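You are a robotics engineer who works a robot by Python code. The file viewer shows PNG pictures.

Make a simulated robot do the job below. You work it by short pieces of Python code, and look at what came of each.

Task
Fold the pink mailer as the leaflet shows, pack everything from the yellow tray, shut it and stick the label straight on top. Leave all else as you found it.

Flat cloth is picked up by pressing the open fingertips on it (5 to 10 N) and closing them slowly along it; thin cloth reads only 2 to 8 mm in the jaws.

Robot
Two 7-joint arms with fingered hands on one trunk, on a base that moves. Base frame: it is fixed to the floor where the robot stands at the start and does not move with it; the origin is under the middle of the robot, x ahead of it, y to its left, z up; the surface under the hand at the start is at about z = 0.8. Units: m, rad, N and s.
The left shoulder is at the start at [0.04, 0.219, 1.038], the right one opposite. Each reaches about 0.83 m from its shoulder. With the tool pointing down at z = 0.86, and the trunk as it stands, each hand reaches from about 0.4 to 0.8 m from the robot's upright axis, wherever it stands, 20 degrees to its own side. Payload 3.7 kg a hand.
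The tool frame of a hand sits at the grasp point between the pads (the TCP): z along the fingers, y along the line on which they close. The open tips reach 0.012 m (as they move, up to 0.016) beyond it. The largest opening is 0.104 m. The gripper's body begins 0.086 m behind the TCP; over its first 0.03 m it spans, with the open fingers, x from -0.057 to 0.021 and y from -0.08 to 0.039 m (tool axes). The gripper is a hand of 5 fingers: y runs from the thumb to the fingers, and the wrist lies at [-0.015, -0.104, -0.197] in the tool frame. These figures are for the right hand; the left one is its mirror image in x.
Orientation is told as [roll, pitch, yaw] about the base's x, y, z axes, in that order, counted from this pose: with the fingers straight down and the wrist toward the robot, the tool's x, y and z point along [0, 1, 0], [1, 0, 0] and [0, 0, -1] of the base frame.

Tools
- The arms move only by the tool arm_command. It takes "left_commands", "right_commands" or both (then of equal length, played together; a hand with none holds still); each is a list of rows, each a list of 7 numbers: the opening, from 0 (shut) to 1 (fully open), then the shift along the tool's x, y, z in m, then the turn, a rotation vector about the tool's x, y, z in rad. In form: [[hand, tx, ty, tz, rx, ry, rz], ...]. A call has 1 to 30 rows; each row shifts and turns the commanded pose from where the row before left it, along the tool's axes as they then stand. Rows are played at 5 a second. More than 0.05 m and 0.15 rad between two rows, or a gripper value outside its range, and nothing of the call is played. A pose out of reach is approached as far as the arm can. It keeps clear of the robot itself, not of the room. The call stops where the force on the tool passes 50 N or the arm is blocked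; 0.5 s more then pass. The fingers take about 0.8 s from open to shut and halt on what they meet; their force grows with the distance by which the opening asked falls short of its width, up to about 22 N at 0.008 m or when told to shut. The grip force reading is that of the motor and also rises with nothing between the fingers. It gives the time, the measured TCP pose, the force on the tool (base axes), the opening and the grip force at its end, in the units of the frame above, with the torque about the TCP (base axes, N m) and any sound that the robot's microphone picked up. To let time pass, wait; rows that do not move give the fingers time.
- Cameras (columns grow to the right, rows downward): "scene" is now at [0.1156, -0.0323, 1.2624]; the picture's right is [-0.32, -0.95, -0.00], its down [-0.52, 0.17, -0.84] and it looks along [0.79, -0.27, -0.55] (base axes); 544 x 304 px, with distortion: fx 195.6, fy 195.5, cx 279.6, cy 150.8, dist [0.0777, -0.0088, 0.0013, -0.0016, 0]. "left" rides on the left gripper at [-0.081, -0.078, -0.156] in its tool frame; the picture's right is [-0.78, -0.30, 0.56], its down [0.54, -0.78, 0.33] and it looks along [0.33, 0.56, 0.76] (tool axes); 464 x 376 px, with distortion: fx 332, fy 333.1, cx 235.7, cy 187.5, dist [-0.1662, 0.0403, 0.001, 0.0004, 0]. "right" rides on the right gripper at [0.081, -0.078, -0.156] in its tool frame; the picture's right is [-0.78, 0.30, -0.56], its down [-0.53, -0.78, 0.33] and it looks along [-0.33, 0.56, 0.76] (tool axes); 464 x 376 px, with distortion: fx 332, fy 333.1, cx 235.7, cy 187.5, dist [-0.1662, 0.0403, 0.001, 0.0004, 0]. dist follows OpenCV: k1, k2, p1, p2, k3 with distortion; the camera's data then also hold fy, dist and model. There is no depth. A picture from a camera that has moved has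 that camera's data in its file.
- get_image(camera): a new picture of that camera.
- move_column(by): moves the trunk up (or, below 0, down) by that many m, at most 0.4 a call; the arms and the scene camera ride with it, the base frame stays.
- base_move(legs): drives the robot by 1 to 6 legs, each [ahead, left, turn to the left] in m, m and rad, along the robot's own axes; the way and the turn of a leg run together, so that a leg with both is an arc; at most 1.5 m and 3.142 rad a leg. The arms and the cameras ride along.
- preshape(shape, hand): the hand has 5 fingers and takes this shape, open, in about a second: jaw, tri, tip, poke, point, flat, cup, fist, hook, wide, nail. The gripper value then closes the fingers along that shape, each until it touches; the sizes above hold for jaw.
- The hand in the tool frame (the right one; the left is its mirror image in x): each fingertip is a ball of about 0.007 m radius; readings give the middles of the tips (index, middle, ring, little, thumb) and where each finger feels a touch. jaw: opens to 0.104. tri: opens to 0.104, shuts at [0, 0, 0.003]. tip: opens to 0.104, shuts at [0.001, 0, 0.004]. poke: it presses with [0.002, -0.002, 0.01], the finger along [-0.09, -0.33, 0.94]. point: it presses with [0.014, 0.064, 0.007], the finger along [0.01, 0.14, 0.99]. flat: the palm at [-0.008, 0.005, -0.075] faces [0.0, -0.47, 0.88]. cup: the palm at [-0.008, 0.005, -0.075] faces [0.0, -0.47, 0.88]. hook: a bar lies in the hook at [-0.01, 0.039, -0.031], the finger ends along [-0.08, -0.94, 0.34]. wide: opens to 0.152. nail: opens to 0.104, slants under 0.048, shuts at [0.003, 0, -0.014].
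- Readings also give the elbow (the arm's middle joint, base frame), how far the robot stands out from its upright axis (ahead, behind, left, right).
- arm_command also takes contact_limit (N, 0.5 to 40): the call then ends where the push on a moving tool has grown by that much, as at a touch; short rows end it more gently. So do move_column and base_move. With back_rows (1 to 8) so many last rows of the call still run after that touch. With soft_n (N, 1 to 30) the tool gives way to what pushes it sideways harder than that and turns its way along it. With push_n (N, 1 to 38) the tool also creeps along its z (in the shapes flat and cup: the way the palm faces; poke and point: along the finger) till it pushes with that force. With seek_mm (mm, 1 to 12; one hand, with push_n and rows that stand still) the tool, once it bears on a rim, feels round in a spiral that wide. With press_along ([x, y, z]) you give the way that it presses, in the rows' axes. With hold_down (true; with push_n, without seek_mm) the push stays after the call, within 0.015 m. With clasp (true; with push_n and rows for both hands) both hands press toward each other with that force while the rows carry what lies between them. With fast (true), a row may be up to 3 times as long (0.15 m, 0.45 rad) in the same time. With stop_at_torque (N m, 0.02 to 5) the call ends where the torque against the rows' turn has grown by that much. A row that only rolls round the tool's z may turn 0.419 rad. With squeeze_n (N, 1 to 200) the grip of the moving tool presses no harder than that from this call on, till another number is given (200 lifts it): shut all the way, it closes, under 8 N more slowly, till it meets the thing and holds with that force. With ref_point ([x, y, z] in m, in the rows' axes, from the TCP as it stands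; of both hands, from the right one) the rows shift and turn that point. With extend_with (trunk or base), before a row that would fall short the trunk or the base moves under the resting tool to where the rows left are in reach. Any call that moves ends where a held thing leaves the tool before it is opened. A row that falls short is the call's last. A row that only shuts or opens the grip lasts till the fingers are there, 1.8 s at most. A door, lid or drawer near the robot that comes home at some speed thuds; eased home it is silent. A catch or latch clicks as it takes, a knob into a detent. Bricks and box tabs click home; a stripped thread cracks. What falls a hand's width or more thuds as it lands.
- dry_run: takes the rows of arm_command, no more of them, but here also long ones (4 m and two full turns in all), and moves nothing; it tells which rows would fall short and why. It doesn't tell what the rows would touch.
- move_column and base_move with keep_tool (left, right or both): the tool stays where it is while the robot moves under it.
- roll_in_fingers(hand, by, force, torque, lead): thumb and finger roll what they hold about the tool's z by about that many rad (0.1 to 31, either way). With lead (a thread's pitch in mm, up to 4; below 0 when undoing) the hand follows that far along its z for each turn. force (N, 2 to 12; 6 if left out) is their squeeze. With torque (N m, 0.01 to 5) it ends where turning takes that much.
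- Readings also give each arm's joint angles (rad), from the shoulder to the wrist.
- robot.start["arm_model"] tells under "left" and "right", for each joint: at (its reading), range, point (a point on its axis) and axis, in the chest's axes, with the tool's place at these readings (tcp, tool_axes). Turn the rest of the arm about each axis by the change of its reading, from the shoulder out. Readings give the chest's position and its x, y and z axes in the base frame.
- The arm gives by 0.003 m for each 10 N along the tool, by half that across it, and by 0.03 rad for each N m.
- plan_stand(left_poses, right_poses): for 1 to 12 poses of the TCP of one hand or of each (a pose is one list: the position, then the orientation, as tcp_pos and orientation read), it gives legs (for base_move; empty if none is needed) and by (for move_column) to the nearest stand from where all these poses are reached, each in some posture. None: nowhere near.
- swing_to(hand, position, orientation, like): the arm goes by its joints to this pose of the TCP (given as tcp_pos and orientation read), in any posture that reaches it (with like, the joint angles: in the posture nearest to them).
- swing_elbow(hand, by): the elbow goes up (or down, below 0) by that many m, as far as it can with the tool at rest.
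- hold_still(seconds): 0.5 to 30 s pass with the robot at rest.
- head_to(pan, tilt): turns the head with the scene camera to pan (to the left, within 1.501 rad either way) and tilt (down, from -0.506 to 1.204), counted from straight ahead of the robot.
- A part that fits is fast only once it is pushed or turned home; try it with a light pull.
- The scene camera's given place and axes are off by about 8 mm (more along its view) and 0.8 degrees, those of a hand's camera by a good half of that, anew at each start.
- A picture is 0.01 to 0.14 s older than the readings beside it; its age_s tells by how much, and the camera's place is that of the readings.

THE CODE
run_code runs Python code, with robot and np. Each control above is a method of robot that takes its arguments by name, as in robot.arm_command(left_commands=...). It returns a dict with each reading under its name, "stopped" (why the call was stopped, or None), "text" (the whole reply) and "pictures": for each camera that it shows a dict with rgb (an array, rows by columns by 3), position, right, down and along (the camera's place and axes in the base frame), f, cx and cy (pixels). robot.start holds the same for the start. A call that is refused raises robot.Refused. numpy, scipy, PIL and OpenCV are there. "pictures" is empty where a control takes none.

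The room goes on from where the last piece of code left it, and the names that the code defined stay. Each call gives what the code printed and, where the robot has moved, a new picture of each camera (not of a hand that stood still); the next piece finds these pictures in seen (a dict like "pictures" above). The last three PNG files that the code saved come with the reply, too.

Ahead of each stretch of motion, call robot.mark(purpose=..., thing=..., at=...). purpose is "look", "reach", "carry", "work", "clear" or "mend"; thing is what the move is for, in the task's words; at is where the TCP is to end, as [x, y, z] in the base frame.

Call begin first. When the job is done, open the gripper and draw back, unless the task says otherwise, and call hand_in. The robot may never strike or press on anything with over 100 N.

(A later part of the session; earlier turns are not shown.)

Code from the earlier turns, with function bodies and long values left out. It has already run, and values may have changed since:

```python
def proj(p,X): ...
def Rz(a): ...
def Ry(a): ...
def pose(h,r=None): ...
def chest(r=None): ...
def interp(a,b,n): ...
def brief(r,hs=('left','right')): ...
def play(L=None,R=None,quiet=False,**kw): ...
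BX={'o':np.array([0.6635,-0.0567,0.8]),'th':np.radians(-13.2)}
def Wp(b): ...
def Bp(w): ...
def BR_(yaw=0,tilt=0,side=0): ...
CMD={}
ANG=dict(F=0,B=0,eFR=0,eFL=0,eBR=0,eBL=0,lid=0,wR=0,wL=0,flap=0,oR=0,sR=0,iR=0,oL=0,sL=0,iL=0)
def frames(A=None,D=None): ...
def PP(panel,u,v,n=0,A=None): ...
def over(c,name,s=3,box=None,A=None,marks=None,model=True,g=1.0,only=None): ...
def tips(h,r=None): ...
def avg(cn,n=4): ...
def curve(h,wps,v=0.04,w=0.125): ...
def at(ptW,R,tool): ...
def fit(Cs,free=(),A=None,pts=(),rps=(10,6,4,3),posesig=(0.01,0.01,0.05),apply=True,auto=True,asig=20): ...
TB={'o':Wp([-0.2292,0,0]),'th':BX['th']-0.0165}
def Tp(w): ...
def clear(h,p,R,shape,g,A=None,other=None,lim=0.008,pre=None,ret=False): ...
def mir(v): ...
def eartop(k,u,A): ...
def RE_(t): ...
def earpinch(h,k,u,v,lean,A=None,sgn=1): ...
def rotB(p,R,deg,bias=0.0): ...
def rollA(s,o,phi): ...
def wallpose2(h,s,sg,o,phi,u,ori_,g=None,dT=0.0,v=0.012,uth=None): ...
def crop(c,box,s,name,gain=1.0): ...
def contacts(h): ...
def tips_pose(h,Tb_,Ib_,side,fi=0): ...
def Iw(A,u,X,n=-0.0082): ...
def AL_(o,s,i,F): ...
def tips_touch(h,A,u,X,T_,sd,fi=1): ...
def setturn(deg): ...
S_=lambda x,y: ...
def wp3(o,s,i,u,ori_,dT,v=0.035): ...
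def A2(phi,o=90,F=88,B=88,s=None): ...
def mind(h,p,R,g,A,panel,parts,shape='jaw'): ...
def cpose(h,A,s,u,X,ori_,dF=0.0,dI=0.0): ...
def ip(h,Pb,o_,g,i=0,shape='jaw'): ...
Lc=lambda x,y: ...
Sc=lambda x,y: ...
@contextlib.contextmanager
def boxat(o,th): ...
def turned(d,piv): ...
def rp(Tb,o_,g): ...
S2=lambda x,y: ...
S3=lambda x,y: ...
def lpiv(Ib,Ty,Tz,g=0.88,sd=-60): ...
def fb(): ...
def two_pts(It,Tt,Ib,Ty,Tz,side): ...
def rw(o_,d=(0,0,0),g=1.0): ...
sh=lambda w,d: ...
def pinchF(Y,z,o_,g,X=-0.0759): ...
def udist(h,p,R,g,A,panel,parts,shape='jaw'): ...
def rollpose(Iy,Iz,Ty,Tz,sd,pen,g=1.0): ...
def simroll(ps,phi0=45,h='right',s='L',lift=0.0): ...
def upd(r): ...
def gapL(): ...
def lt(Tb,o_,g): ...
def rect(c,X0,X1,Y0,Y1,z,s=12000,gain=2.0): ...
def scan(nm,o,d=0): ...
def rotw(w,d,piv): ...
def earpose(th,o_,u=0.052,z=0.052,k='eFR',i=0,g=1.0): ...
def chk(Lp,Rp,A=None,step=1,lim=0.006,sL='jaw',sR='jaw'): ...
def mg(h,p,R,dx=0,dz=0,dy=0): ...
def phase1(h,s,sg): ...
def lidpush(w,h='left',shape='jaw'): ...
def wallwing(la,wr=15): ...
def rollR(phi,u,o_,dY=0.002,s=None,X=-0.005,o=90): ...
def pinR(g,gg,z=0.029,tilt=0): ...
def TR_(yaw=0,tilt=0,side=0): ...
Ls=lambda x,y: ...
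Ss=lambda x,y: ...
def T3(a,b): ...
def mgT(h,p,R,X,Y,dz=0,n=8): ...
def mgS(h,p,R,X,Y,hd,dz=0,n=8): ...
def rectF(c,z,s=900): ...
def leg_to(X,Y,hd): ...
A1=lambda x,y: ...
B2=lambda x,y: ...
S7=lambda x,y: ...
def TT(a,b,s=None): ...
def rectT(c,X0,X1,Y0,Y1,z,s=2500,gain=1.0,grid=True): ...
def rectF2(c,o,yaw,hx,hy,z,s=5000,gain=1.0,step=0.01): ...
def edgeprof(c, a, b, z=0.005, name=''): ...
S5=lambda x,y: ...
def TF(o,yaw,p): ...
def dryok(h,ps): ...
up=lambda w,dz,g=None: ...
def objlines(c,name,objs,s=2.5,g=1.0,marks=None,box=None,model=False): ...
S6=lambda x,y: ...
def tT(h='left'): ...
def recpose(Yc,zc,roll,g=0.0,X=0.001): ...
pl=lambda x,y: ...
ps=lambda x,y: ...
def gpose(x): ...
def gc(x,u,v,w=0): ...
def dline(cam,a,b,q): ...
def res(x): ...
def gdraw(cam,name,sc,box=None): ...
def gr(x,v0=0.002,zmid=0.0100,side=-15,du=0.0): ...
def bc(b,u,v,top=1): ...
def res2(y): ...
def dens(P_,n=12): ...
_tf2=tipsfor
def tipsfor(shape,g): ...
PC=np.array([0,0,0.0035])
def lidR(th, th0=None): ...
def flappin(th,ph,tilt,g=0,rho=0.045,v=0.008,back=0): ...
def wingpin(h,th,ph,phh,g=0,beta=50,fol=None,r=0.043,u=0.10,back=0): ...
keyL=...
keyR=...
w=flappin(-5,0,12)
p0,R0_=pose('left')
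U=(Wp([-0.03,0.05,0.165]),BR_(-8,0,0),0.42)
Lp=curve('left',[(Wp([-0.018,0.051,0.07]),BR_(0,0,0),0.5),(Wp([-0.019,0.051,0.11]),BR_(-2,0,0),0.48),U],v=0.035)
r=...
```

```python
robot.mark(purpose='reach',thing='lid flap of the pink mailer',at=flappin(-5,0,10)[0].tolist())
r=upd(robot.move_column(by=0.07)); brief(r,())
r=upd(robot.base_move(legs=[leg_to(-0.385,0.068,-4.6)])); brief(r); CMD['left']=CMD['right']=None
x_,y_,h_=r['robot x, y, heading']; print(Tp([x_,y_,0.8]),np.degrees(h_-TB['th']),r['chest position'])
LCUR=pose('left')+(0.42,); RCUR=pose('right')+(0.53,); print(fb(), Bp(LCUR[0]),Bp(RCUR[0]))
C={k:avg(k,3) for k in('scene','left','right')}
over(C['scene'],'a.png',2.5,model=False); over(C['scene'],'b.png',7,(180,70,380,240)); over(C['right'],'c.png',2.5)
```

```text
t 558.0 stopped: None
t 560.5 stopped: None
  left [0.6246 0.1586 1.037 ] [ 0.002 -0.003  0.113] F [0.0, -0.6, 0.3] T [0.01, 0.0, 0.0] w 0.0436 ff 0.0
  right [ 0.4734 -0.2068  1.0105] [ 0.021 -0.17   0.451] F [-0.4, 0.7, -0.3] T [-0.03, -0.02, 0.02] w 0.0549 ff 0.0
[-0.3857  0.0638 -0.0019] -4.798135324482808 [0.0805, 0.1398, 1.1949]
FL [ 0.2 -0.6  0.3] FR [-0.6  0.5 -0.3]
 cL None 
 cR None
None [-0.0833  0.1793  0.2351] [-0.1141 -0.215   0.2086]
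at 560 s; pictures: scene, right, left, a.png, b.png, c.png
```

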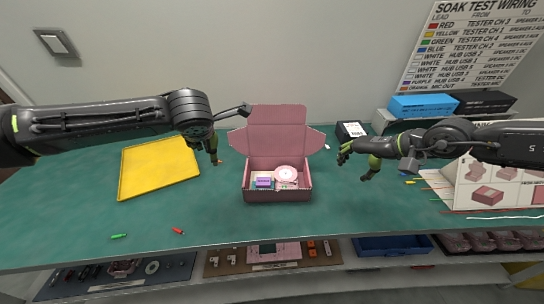

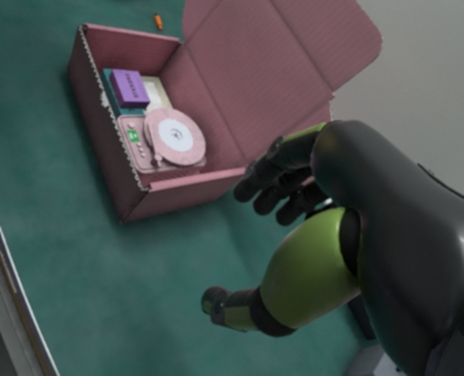

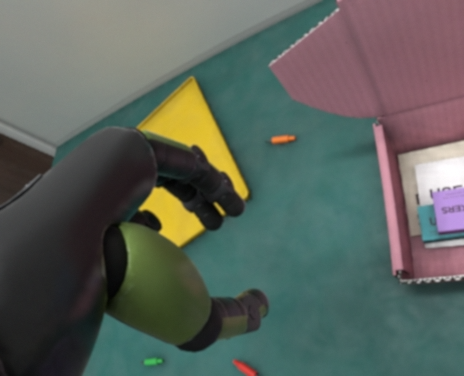

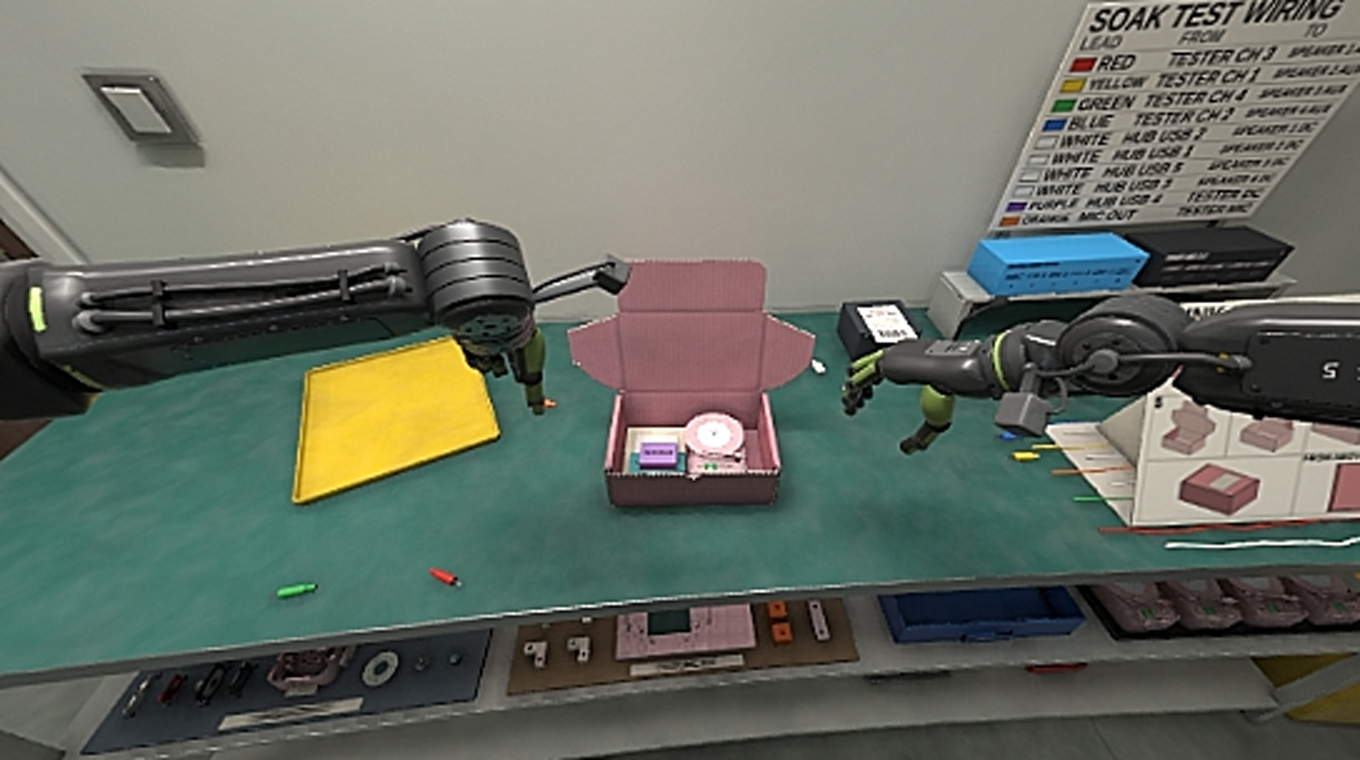

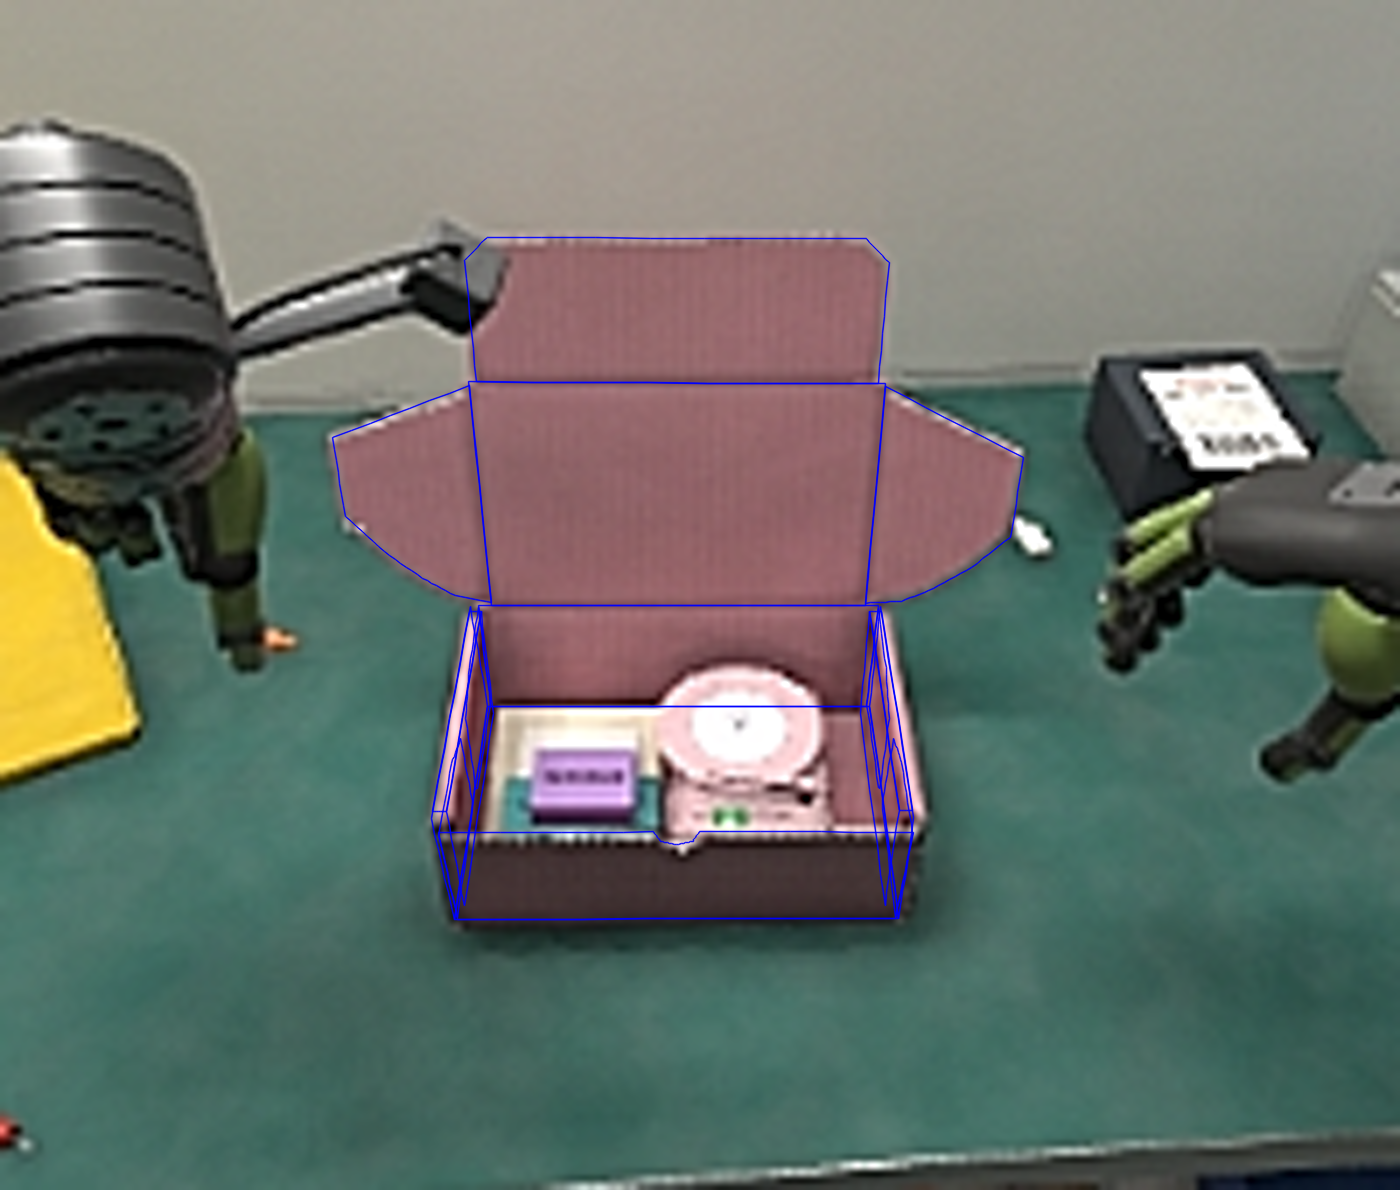

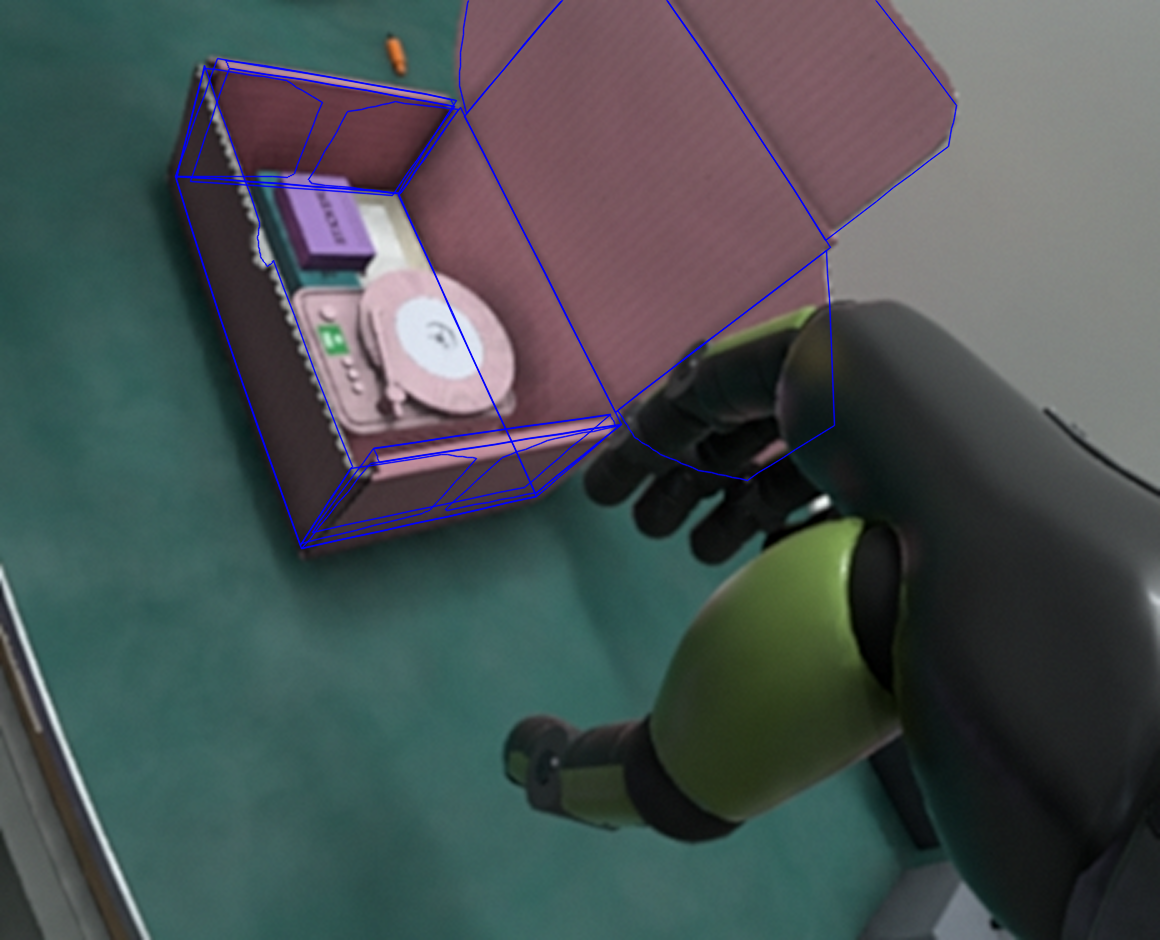

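```python
over(C['left'],'a.png',5,(250,0,464,300),model=False); over(C['right'],'b.png',4,(50,0,400,240),model=False,g=1.3); over(C['scene'],'c.png',10,(215,95,340,210),model=False)
```

```text
at 560 s; pictures: a.png, b.png, c.png
```

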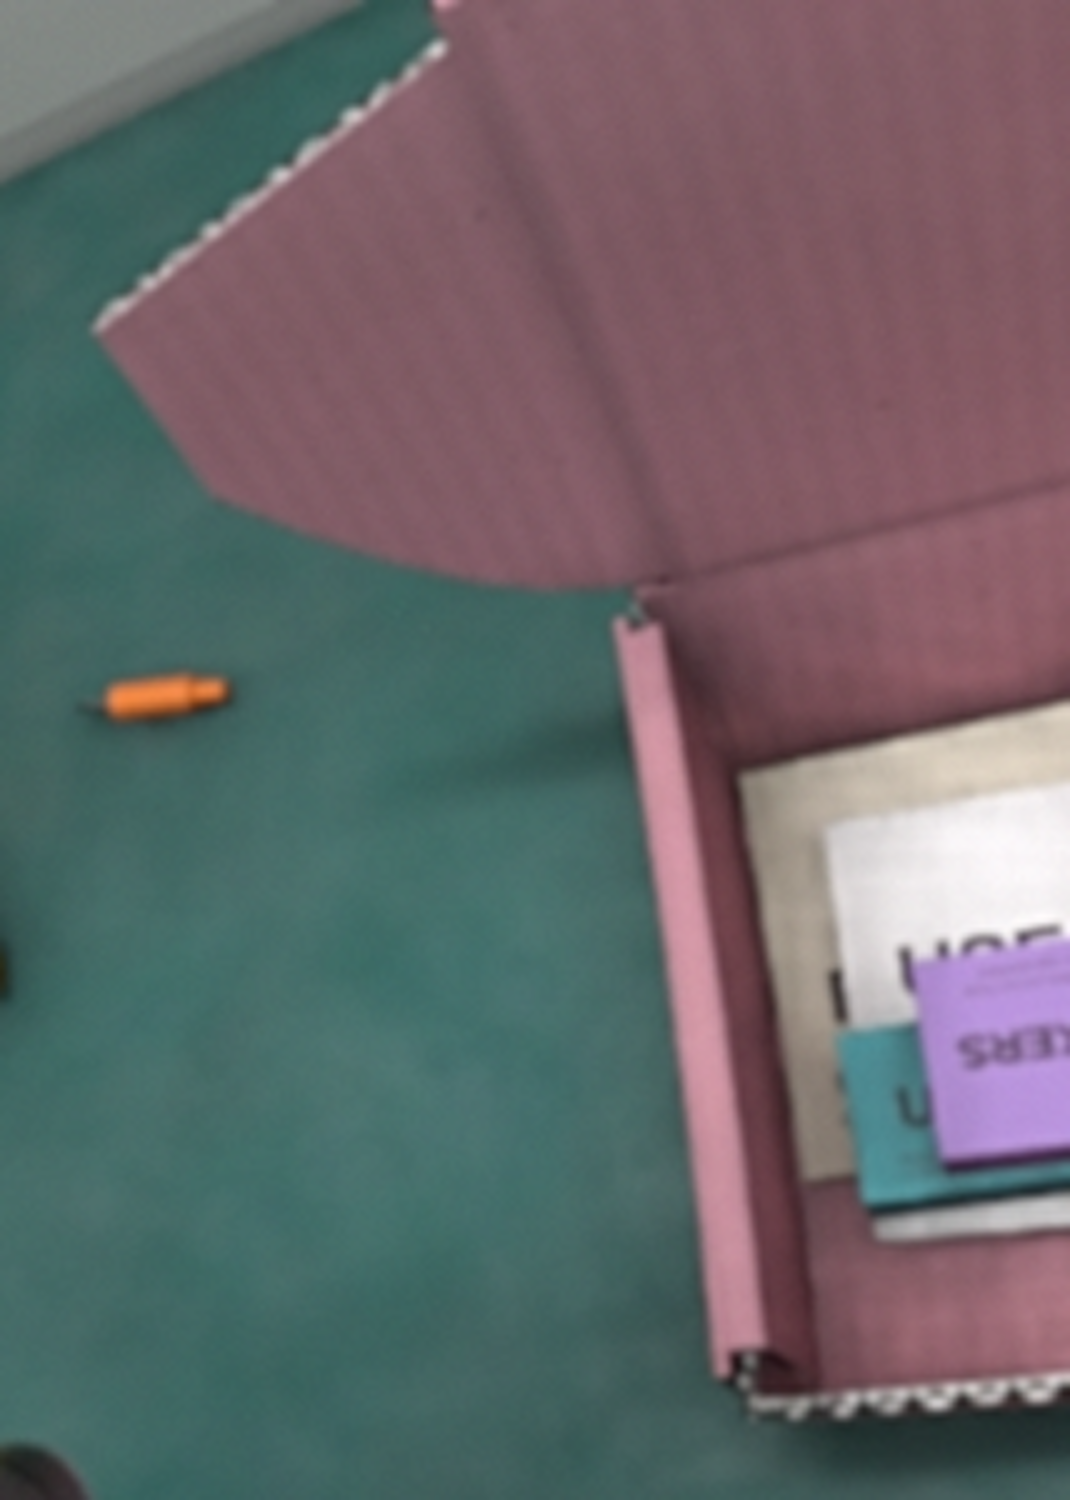

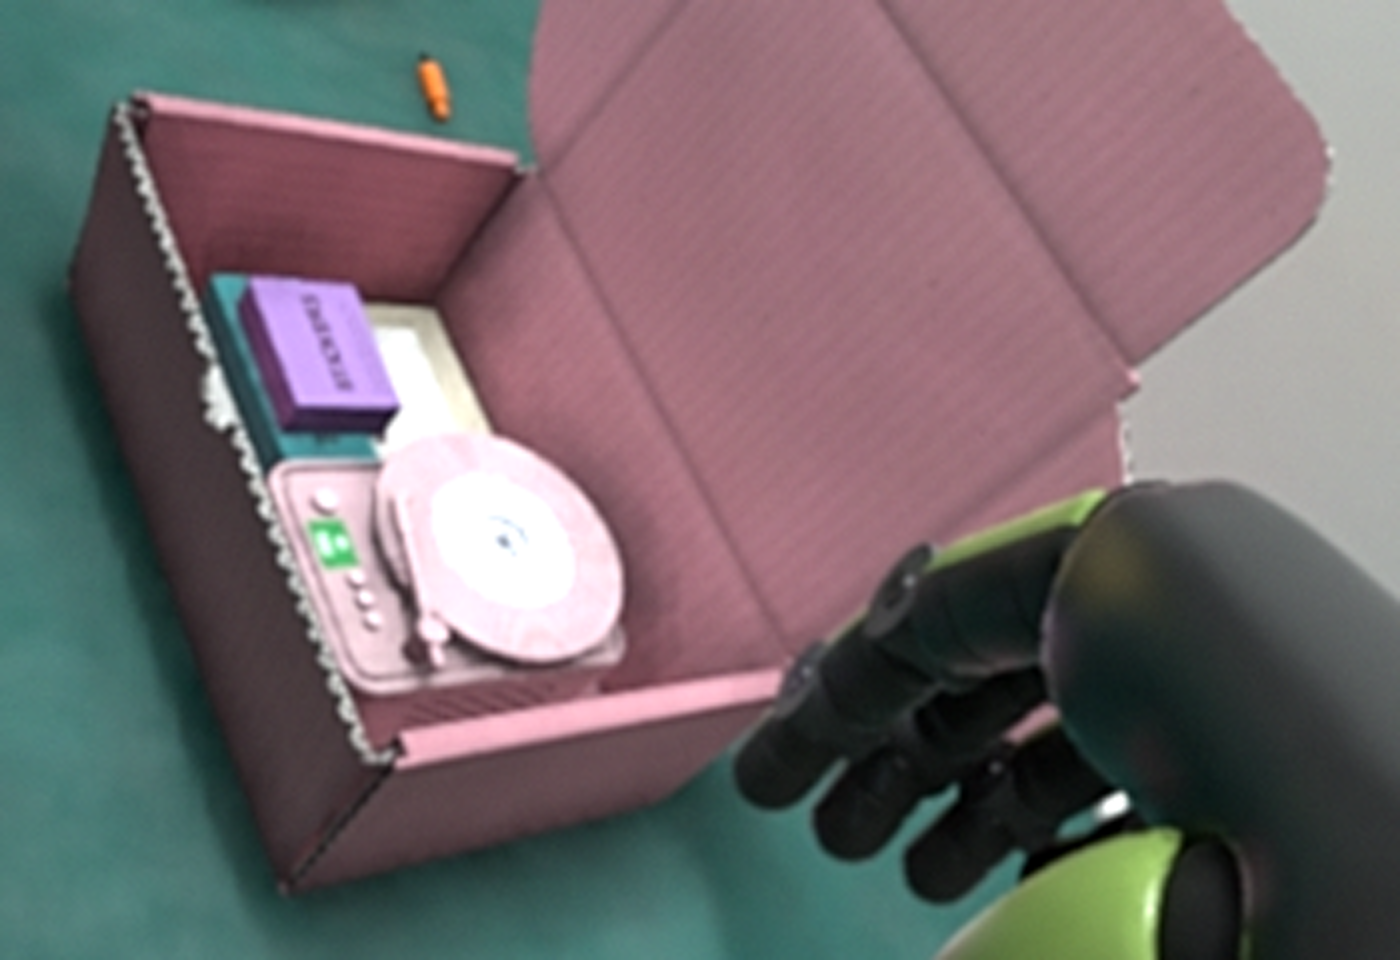

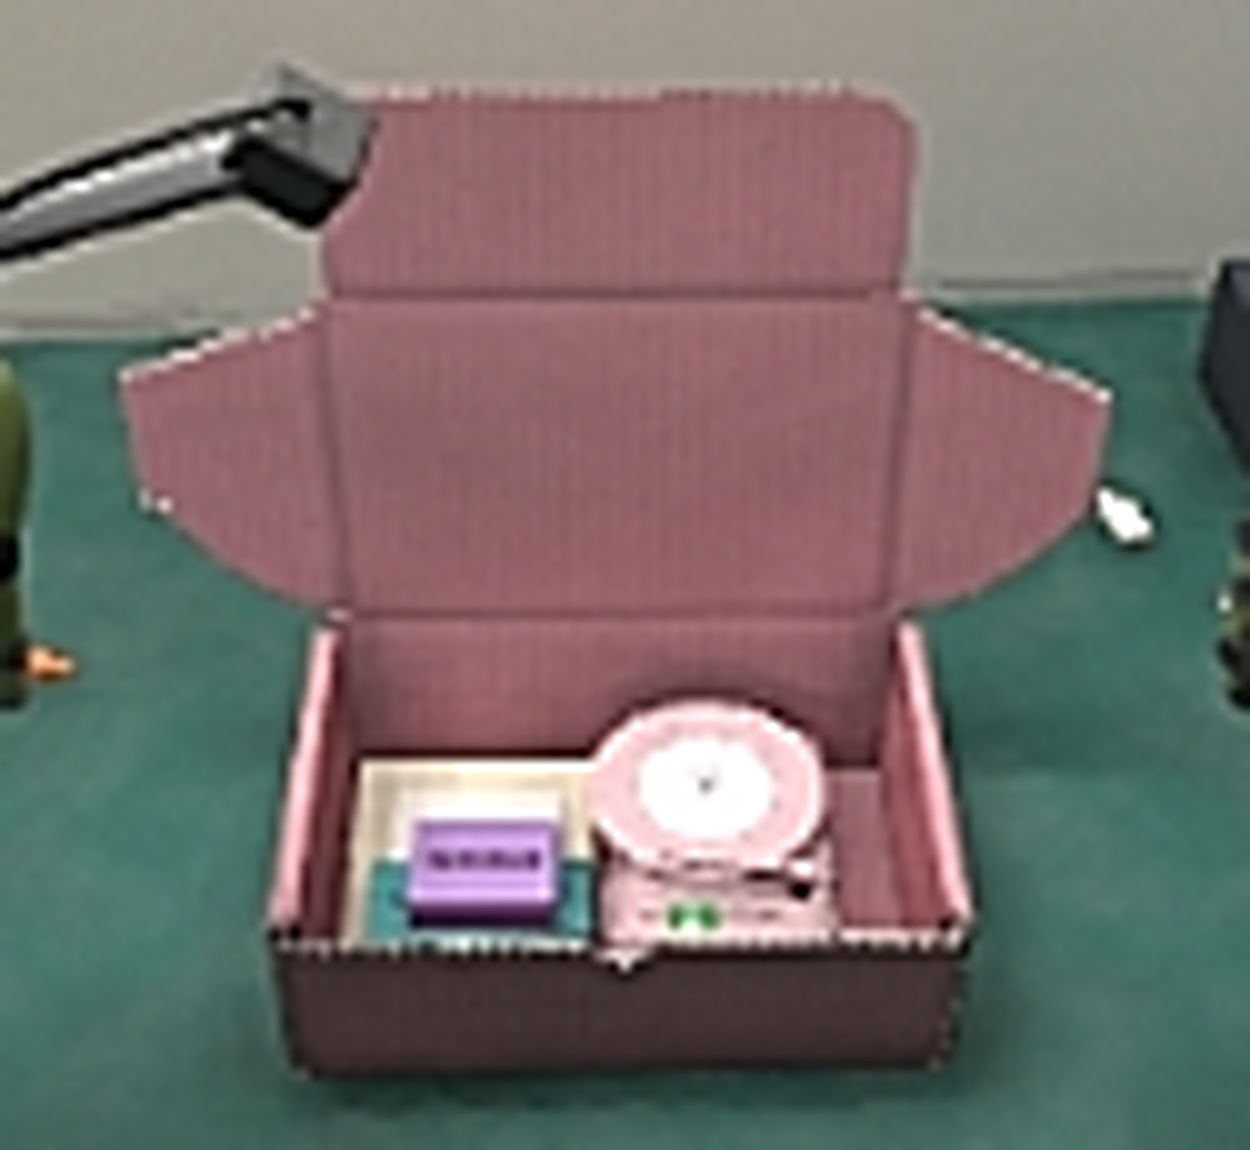

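```python
def px(x,y,s,o=(0,0)): return (np.array([x,y])+0.5)/s-0.5+np.array(o)
cl,cr,cs=C['left'],C['right'],C['scene']
L5=lambda x,y:px(x,y,5,(250,0)); R4=lambda x,y:px(x,y,4,(50,0)); S10=lambda x,y:px(x,y,10,(215,95))
F0=frames(); print('oL v+ ->',(F0['oL']@np.array([0.08,0.07,0,1]))[:3],'oR v+',(F0['oR']@np.array([0.08,0.07,0,1]))[:3],'F v+',(F0['F']@np.array([0.08,0.11,0,1]))[:3])
pts=[(cl,'wL',(0.074,-0.109),L5(95,331)),(cl,'wL',(0.074,-0.06),L5(213,494)),(cl,'oL',(0.0834,-0.0759),L5(621,622)),(cl,'oL',(0.0834,0.0759),L5(721,1378)),(cl,'F',(0.0813,-0.1145),L5(753,1407)),(cl,'lid',(0,0.107),L5(675,578)),
(cr,'lid',(0.142,-0.107),R4(1138,378)),(cr,'F',(0.0813,0.1145),R4(378,762)),(cr,'F',(0.0813,-0.1145),R4(120,107)),(cr,'base',(-0.0759,-0.1164),R4(283,889)),(cr,'oR',(0.0834,-0.0759),R4(397,768)),(cr,'oL',(0.0834,0.0759),R4(135,95)),(cr,'oL',(0.0834,-0.0759),R4(517,157)),(cr,'lid',(0,0.107),R4(543,178)),
(cs,'wL',(0.074,-0.109),S10(120,377)),(cs,'wR',(0.074,0.109),S10(1111,398)),(cs,'lid',(0.142,0.107),S10(322,298)),(cs,'lid',(0.142,-0.107),S10(914,297)),(cs,'lid',(0,0.107),S10(348,616)),(cs,'lid',(0,-0.107),S10(890,613)),(cs,'F',(0.0813,-0.1145),S10(277,946)),(cs,'F',(0.0813,0.1145),S10(960,940)),(cs,'base',(-0.0759,0.1164),S10(298,1076)),(cs,'base',(-0.0759,-0.1164),S10(942,1066)),(cs,'flap',(0.077,-0.08),S10(850,92)),(cs,'oR',(0.0834,-0.0759),S10(970,921)),(cs,'oL',(0.0834,0.0759),S10(272,925))]
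A_=fit([cl,cr,cs],['lid','wL','wR','flap','F','B','oL','oR'],pts=pts,auto=False,apply=True)
F0=frames()
for c_,k,uv,q in pts: print('LRS'[[id(cl),id(cr),id(cs)].index(id(c_))],k,uv,(proj(c_,PP(k,*uv))[0]-q).round(1))
print(ANG)
```

```text
oL v+ -> [-0.07    0.1185  0.081 ] oR v+ [ 0.07   -0.1155  0.081 ] F v+ [-0.0829 -0.11    0.0807]
n [] rms 1.59 shift(box axes) [-0.004  -0.0013] turn 1.24 {'lid': (np.float64(-1.5), np.float64(1.3)), 'wL': (np.float64(-0.7), np.float64(1.2)), 'wR': (np.float64(14.7), np.float64(2.3)), 'flap': (np.float64(1.1), np.float64(2.8)), 'F': (np.float64(86.6), np.float64(0.8)), 'B': (np.float64(85.4), np.float64(0.8)), 'oL': (np.float64(88.7), np.float64(0.4)), 'oR': (np.float64(88.1), np.float64(0.8))}
L wL (0.074, -0.109) [ 0.9 -0.9]
L wL (0.074, -0.06) [1.  0.5]
L oL (0.0834, -0.0759) [-1.1 -2. ]
L oL (0.0834, 0.0759) [ 0.3 -1.4]
L F (0.0813, -0.1145) [-0.5 -1.6]
L lid (0, 0.107) [-1.4 -0.3]
R lid (0.142, -0.107) [-2.2  4. ]
R F (0.0813, 0.1145) [-1.9 -1.5]
R F (0.0813, -0.1145) [-0.8  0.3]
R base (-0.0759, -0.1164) [-0.4 -0.4]
R oR (0.0834, -0.0759) [ 0.  -0.7]
R oL (0.0834, 0.0759) [-1.1  0.4]
R oL (0.0834, -0.0759) [-0.2 -0.2]
R lid (0, 0.107) [-1.3  1.5]
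S wL (0.074, -0.109) [0.  0.4]
S wR (0.074, 0.109) [-0.2 -0. ]
S lid (0.142, 0.107) [-0.6  0.2]
S lid (0.142, -0.107) [-0.2 -0.2]
S lid (0, 0.107) [0.2 0.3]
S lid (0, -0.107) [-0.6 -0.2]
S F (0.0813, -0.1145) [0.6 0.3]
S F (0.0813, 0.1145) [ 0.3 -0.4]
S base (-0.0759, 0.1164) [0.6 0.3]
S base (-0.0759, -0.1164) [ 0. -0.]
S flap (0.077, -0.08) [ 0.2 -0. ]
S oR (0.0834, -0.0759) [ 0.5 -0. ]
S oL (0.0834, 0.0759) [0.1 0.9]
{'F': np.float64(86.62084087673225), 'B': np.float64(85.39126300502915), 'eFR': 90, 'eFL': 90, 'eBR': 90, 'eBL': 90, 'lid': np.float64(-1.48180033453716), 'wR': np.float64(14.74212849228106), 'wL': np.float64(-0.7274576063312878), 'flap': np.float64(1.1231694584701633), 'oR': np.float64(88.09609091276629), 'sR': 90, 'iR': 90, 'oL': np.float64(88.67415924582566), 'sL': 90, 'iL': 91.5}
at 560 s; pictures: none, as the robot has not moved
```

```python
th0=ANG['lid']; FP=flappin(th0,ANG['flap'],8,g=0.42,rho=0.048)
dflap=PP('flap',1,0)-PP('flap',0,0)
FA=(FP[0]+dflap*0.052,FP[1],0.42)
CMD['left']=None
Lp=curve('left',[(Wp([-0.03,0.12,0.30]),BR_(12,6,0),0.42),(Wp([0.05,0.04,0.345]),BR_(3,8,0),0.42),FA],v=0.04)
Lp2=interp(FA,FP,4)
chk(Lp+Lp2,None,lim=0.012,sL='tri'); print(Bp(FA[0]),Bp(FP[0]))
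if dryok('left',Lp+Lp2):
    r=play(L=Lp); LCUR=FA
    C={k:avg(k,2) for k in('scene','left','right')}
    over(C['left'],'a.png',2.5,marks=list(tips('left'))); over(C['scene'],'b.png',7,(180,40,380,220),marks=list(tips('left'))); over(C['right'],'c.png',2.5,marks=list(tips('left')))
```

```text
11 L: ring2/flap- 6, ring2/flap+ 7, ring1/flap- 9, ring3/flap+ 11, little1/flap- 12 | R: 
[0.1057 0.008  0.3263] [0.1012 0.008  0.2745]
t 563.2 stopped: None
  left [ 0.7484 -0.0622  1.1289] [-0.003 -0.141 -0.29 ] F [-0.2, 0.5, -0.2] T [0.0, -0.04, 0.01] w 0.0437 ff 0.1
  > left joints allow a turn about the tool's z of: [0.873, -0.524]
at 563 s; pictures: scene, left, a.png, b.png, c.png
```

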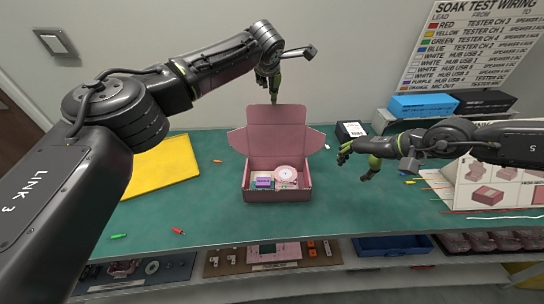

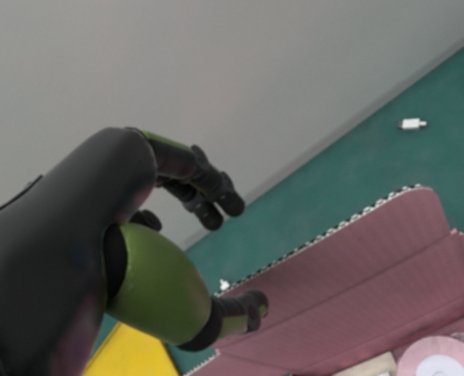

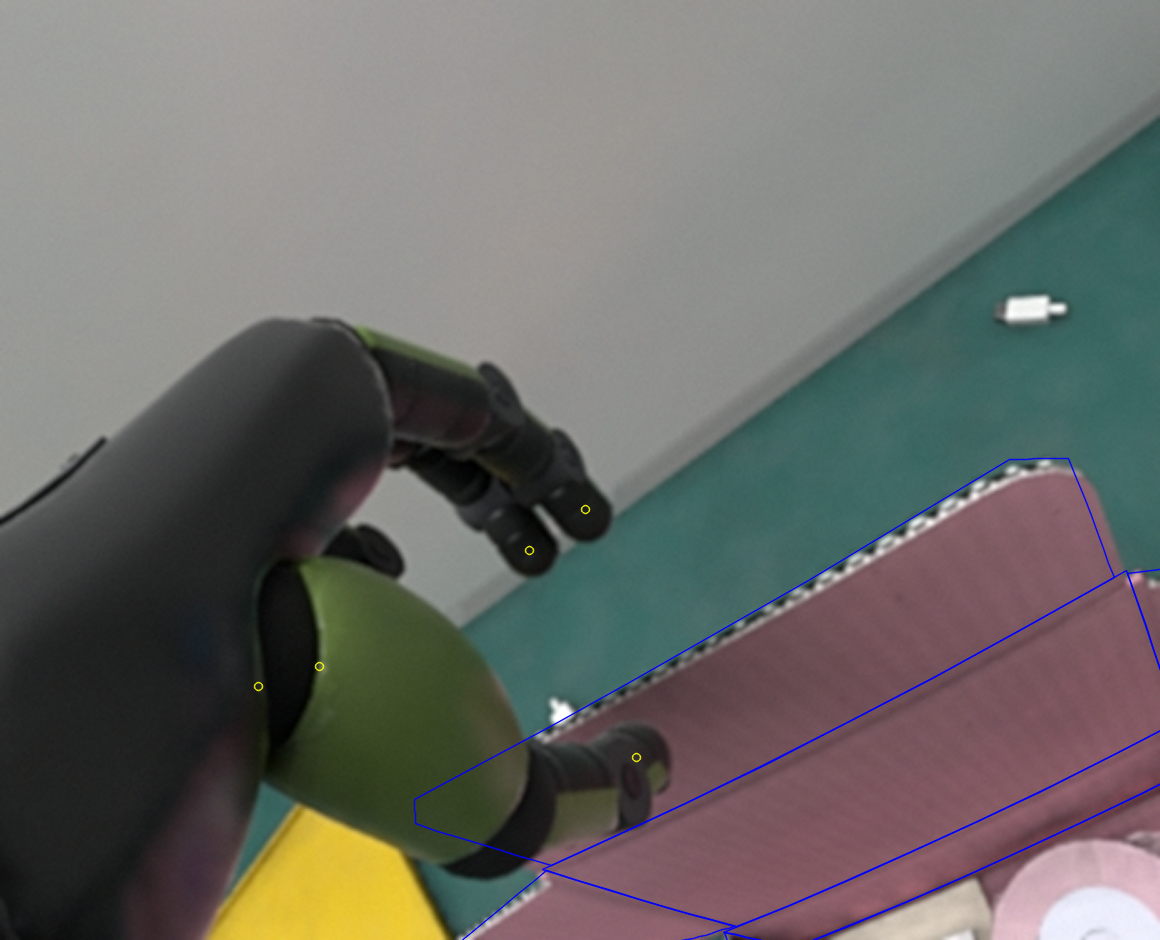

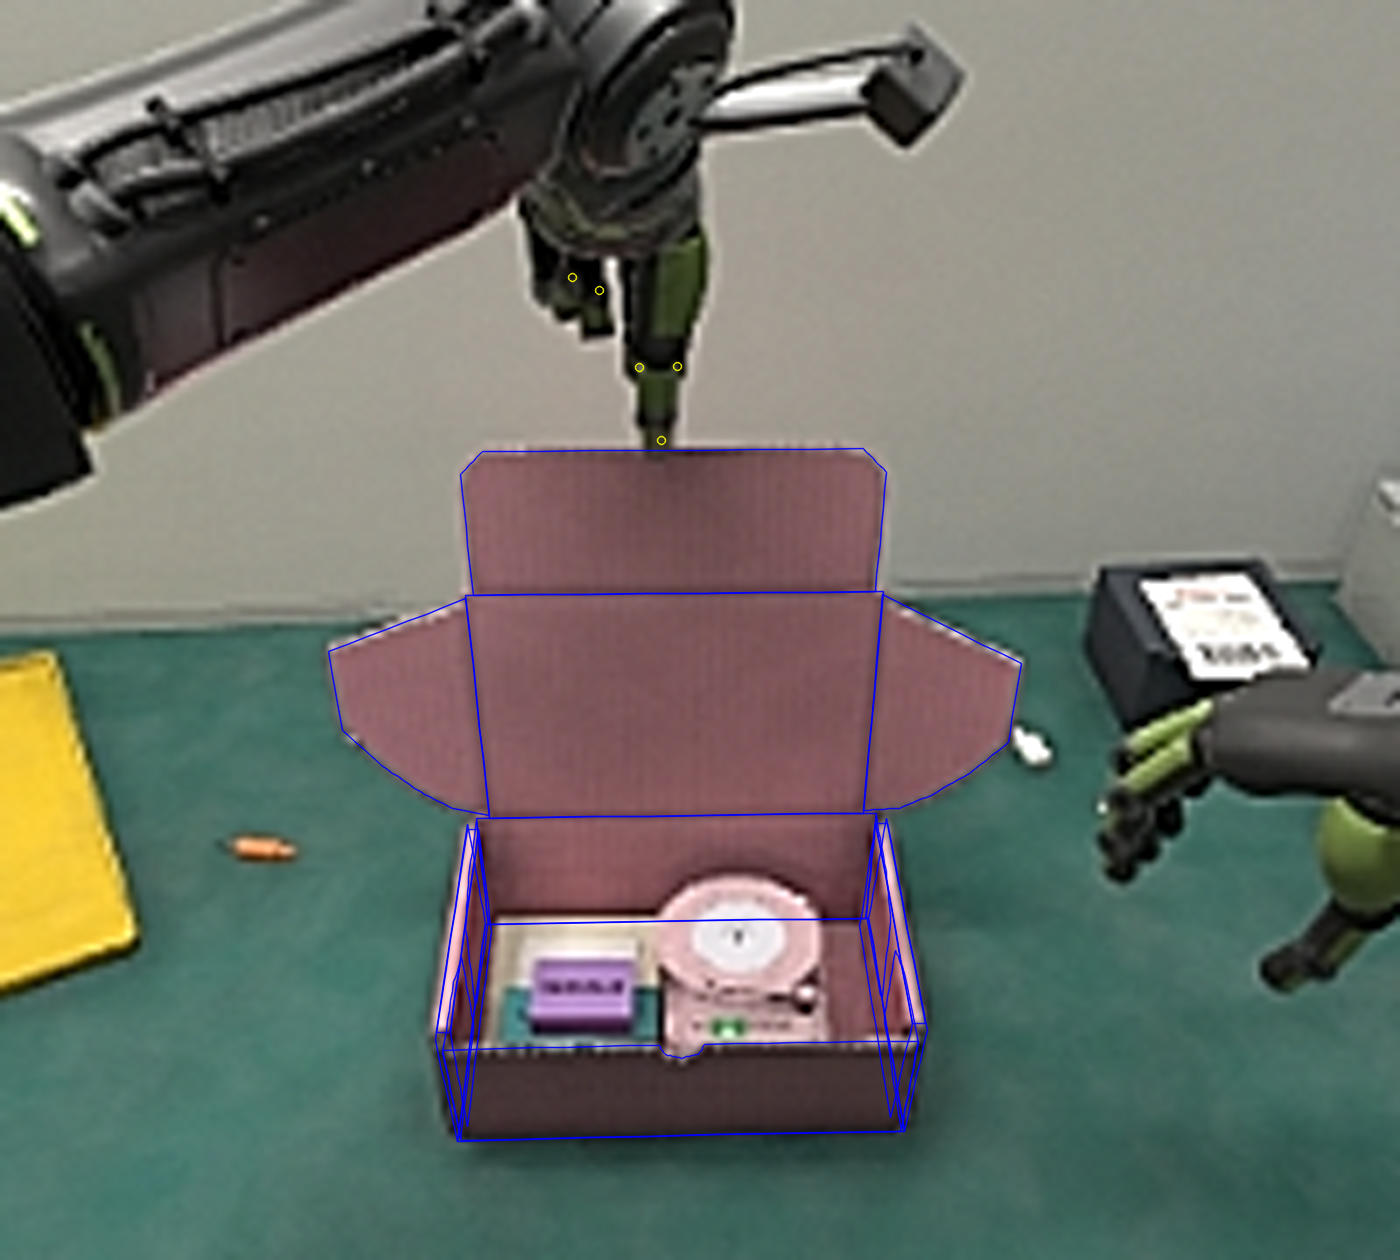

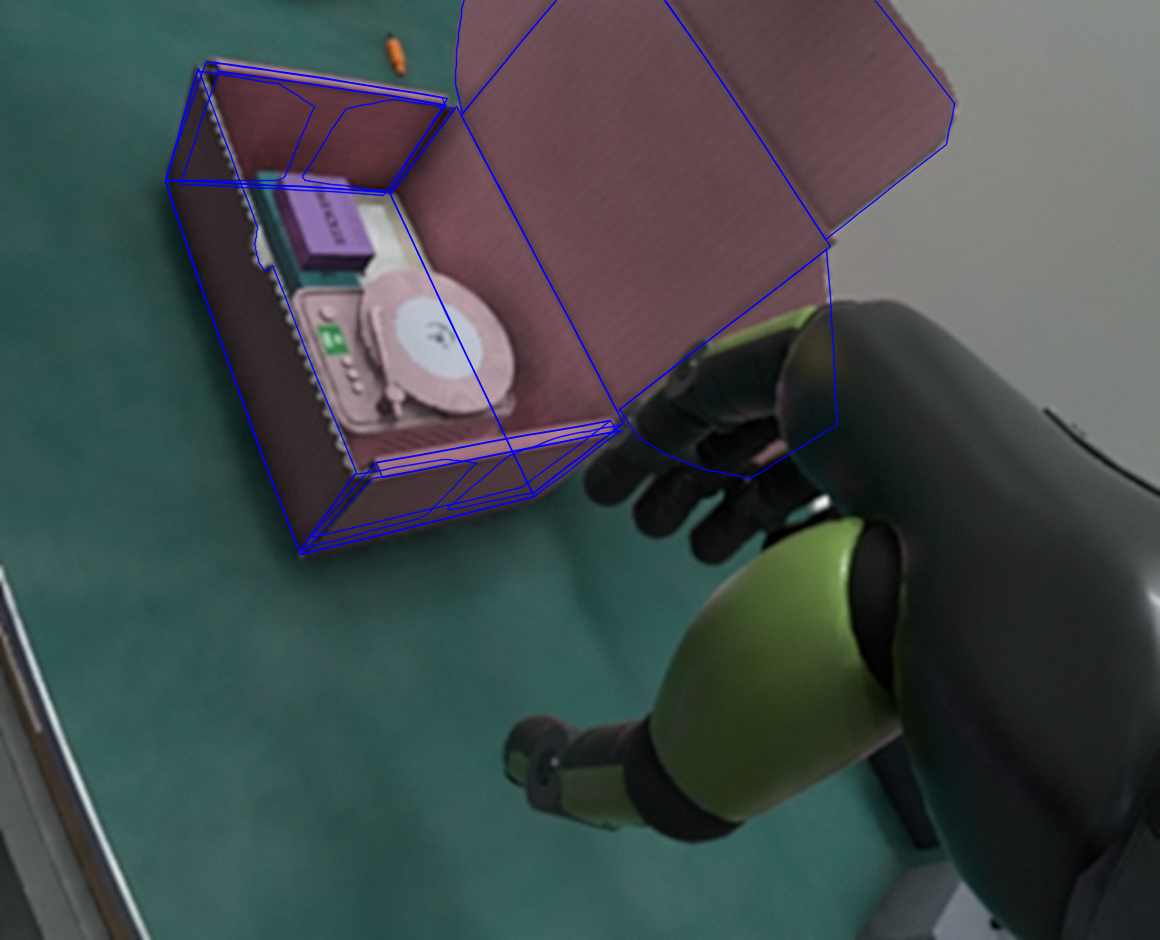

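```python
CMD['left']=FA[:2]
r=play(L=Lp2,quiet=True); CMD['left']=FP[:2]
r=play(L=[(FP[0],FP[1],0.15),(FP[0],FP[1],0.0)],squeeze_n=20); CMD['left']=FP[:2]; LCUR=(FP[0],FP[1],0.0)
def fpath(keys,n):
    K=np.array(keys,float); t=np.linspace(0,len(K)-1,n+1)[1:]
    return [flappin(*[np.interp(x,np.arange(len(K)),K[:,j]) for j in range(3)],rho=np.interp(x,np.arange(len(K)),K[:,3])) for x in t]
Lp=fpath([(th0,1,8,0.048),(0,8,26,0.0473),(2,18,42,0.047),(2,35,52,0.047)],12)
if r['left_grip_width']<0.006 and dryok('left',Lp):
    robot.mark(purpose='work',thing='fold the lid flap in',at=flappin(1,72,62,rho=0.047)[0].tolist())
    r=play(L=Lp,contact_limit=15); LCUR=Lp[-1]
    print(r['left_fingertips']); fb()
    A1={'lid':2,'flap':35}
    C={k:avg(k,2) for k in('scene','left','right')}
    over(C['left'],'a.png',2.5,A=A1,marks=list(tips('left'))); over(C['scene'],'b.png',7,(180,60,380,220),A=A1,marks=list(tips('left'))); over(C['right'],'c.png',2.5,A=A1,marks=list(tips('left')),g=1.3)
```

```text
t 567.7 stopped: None
  left [ 0.7428 -0.0572  1.0764] [-0.003 -0.139 -0.288] F [-0.1, 0.4, -1.4] T [0.01, 0.03, 0.0] w 0.0 ff 19.9
  > left_mean force: [-0.15, 0.02, 0.1]
  > left_touch: [[-0.008, 0.0012, 0.0017], [0.0093, 0.001, 0.003], -, -, [0.0, -0.0016, 0.0028]]
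  > right_mean force: [0.07, -0.01, 0.04]
  > left joints allow a turn about the tool's z of: [1.047, -0.698]
  off left [-0.0018  0.0012  0.003 ] 0.009
t 570.6 stopped: None
  left [ 0.7031 -0.0464  1.0707] [-0.009 -0.9   -0.287] F [-1.7, -1.0, 2.6] T [0.05, 0.29, -0.02] w 0.0005 ff 20.0
  > left_touch: [[-0.0099, 0.0149, -0.0252], [0.0108, 0.0022, 0.0015], -, -, [0.0008, -0.0027, 0.0036]]
  > left joints allow a turn about the tool's z of: [6.283, -2.269]
[[-0.0073, 0.006, 0.0044], [0.0109, 0.0057, 0.0041], [0.0254, -0.0041, -0.0661], [0.0367, -0.0063, -0.0697], [0.0011, -0.007, 0.0022]]
FL [-1.3 -1.4  2.6] FR [-1.1  0.7 -0.4]
 cL [[0.0484, -0.0011, 0.2962], [0.0614, 0.0194, 0.2695], None, None, [0.06, 0.0094, 0.2644]] 
 cR None
at 571 s; pictures: scene, left, a.png, b.png, c.png
```

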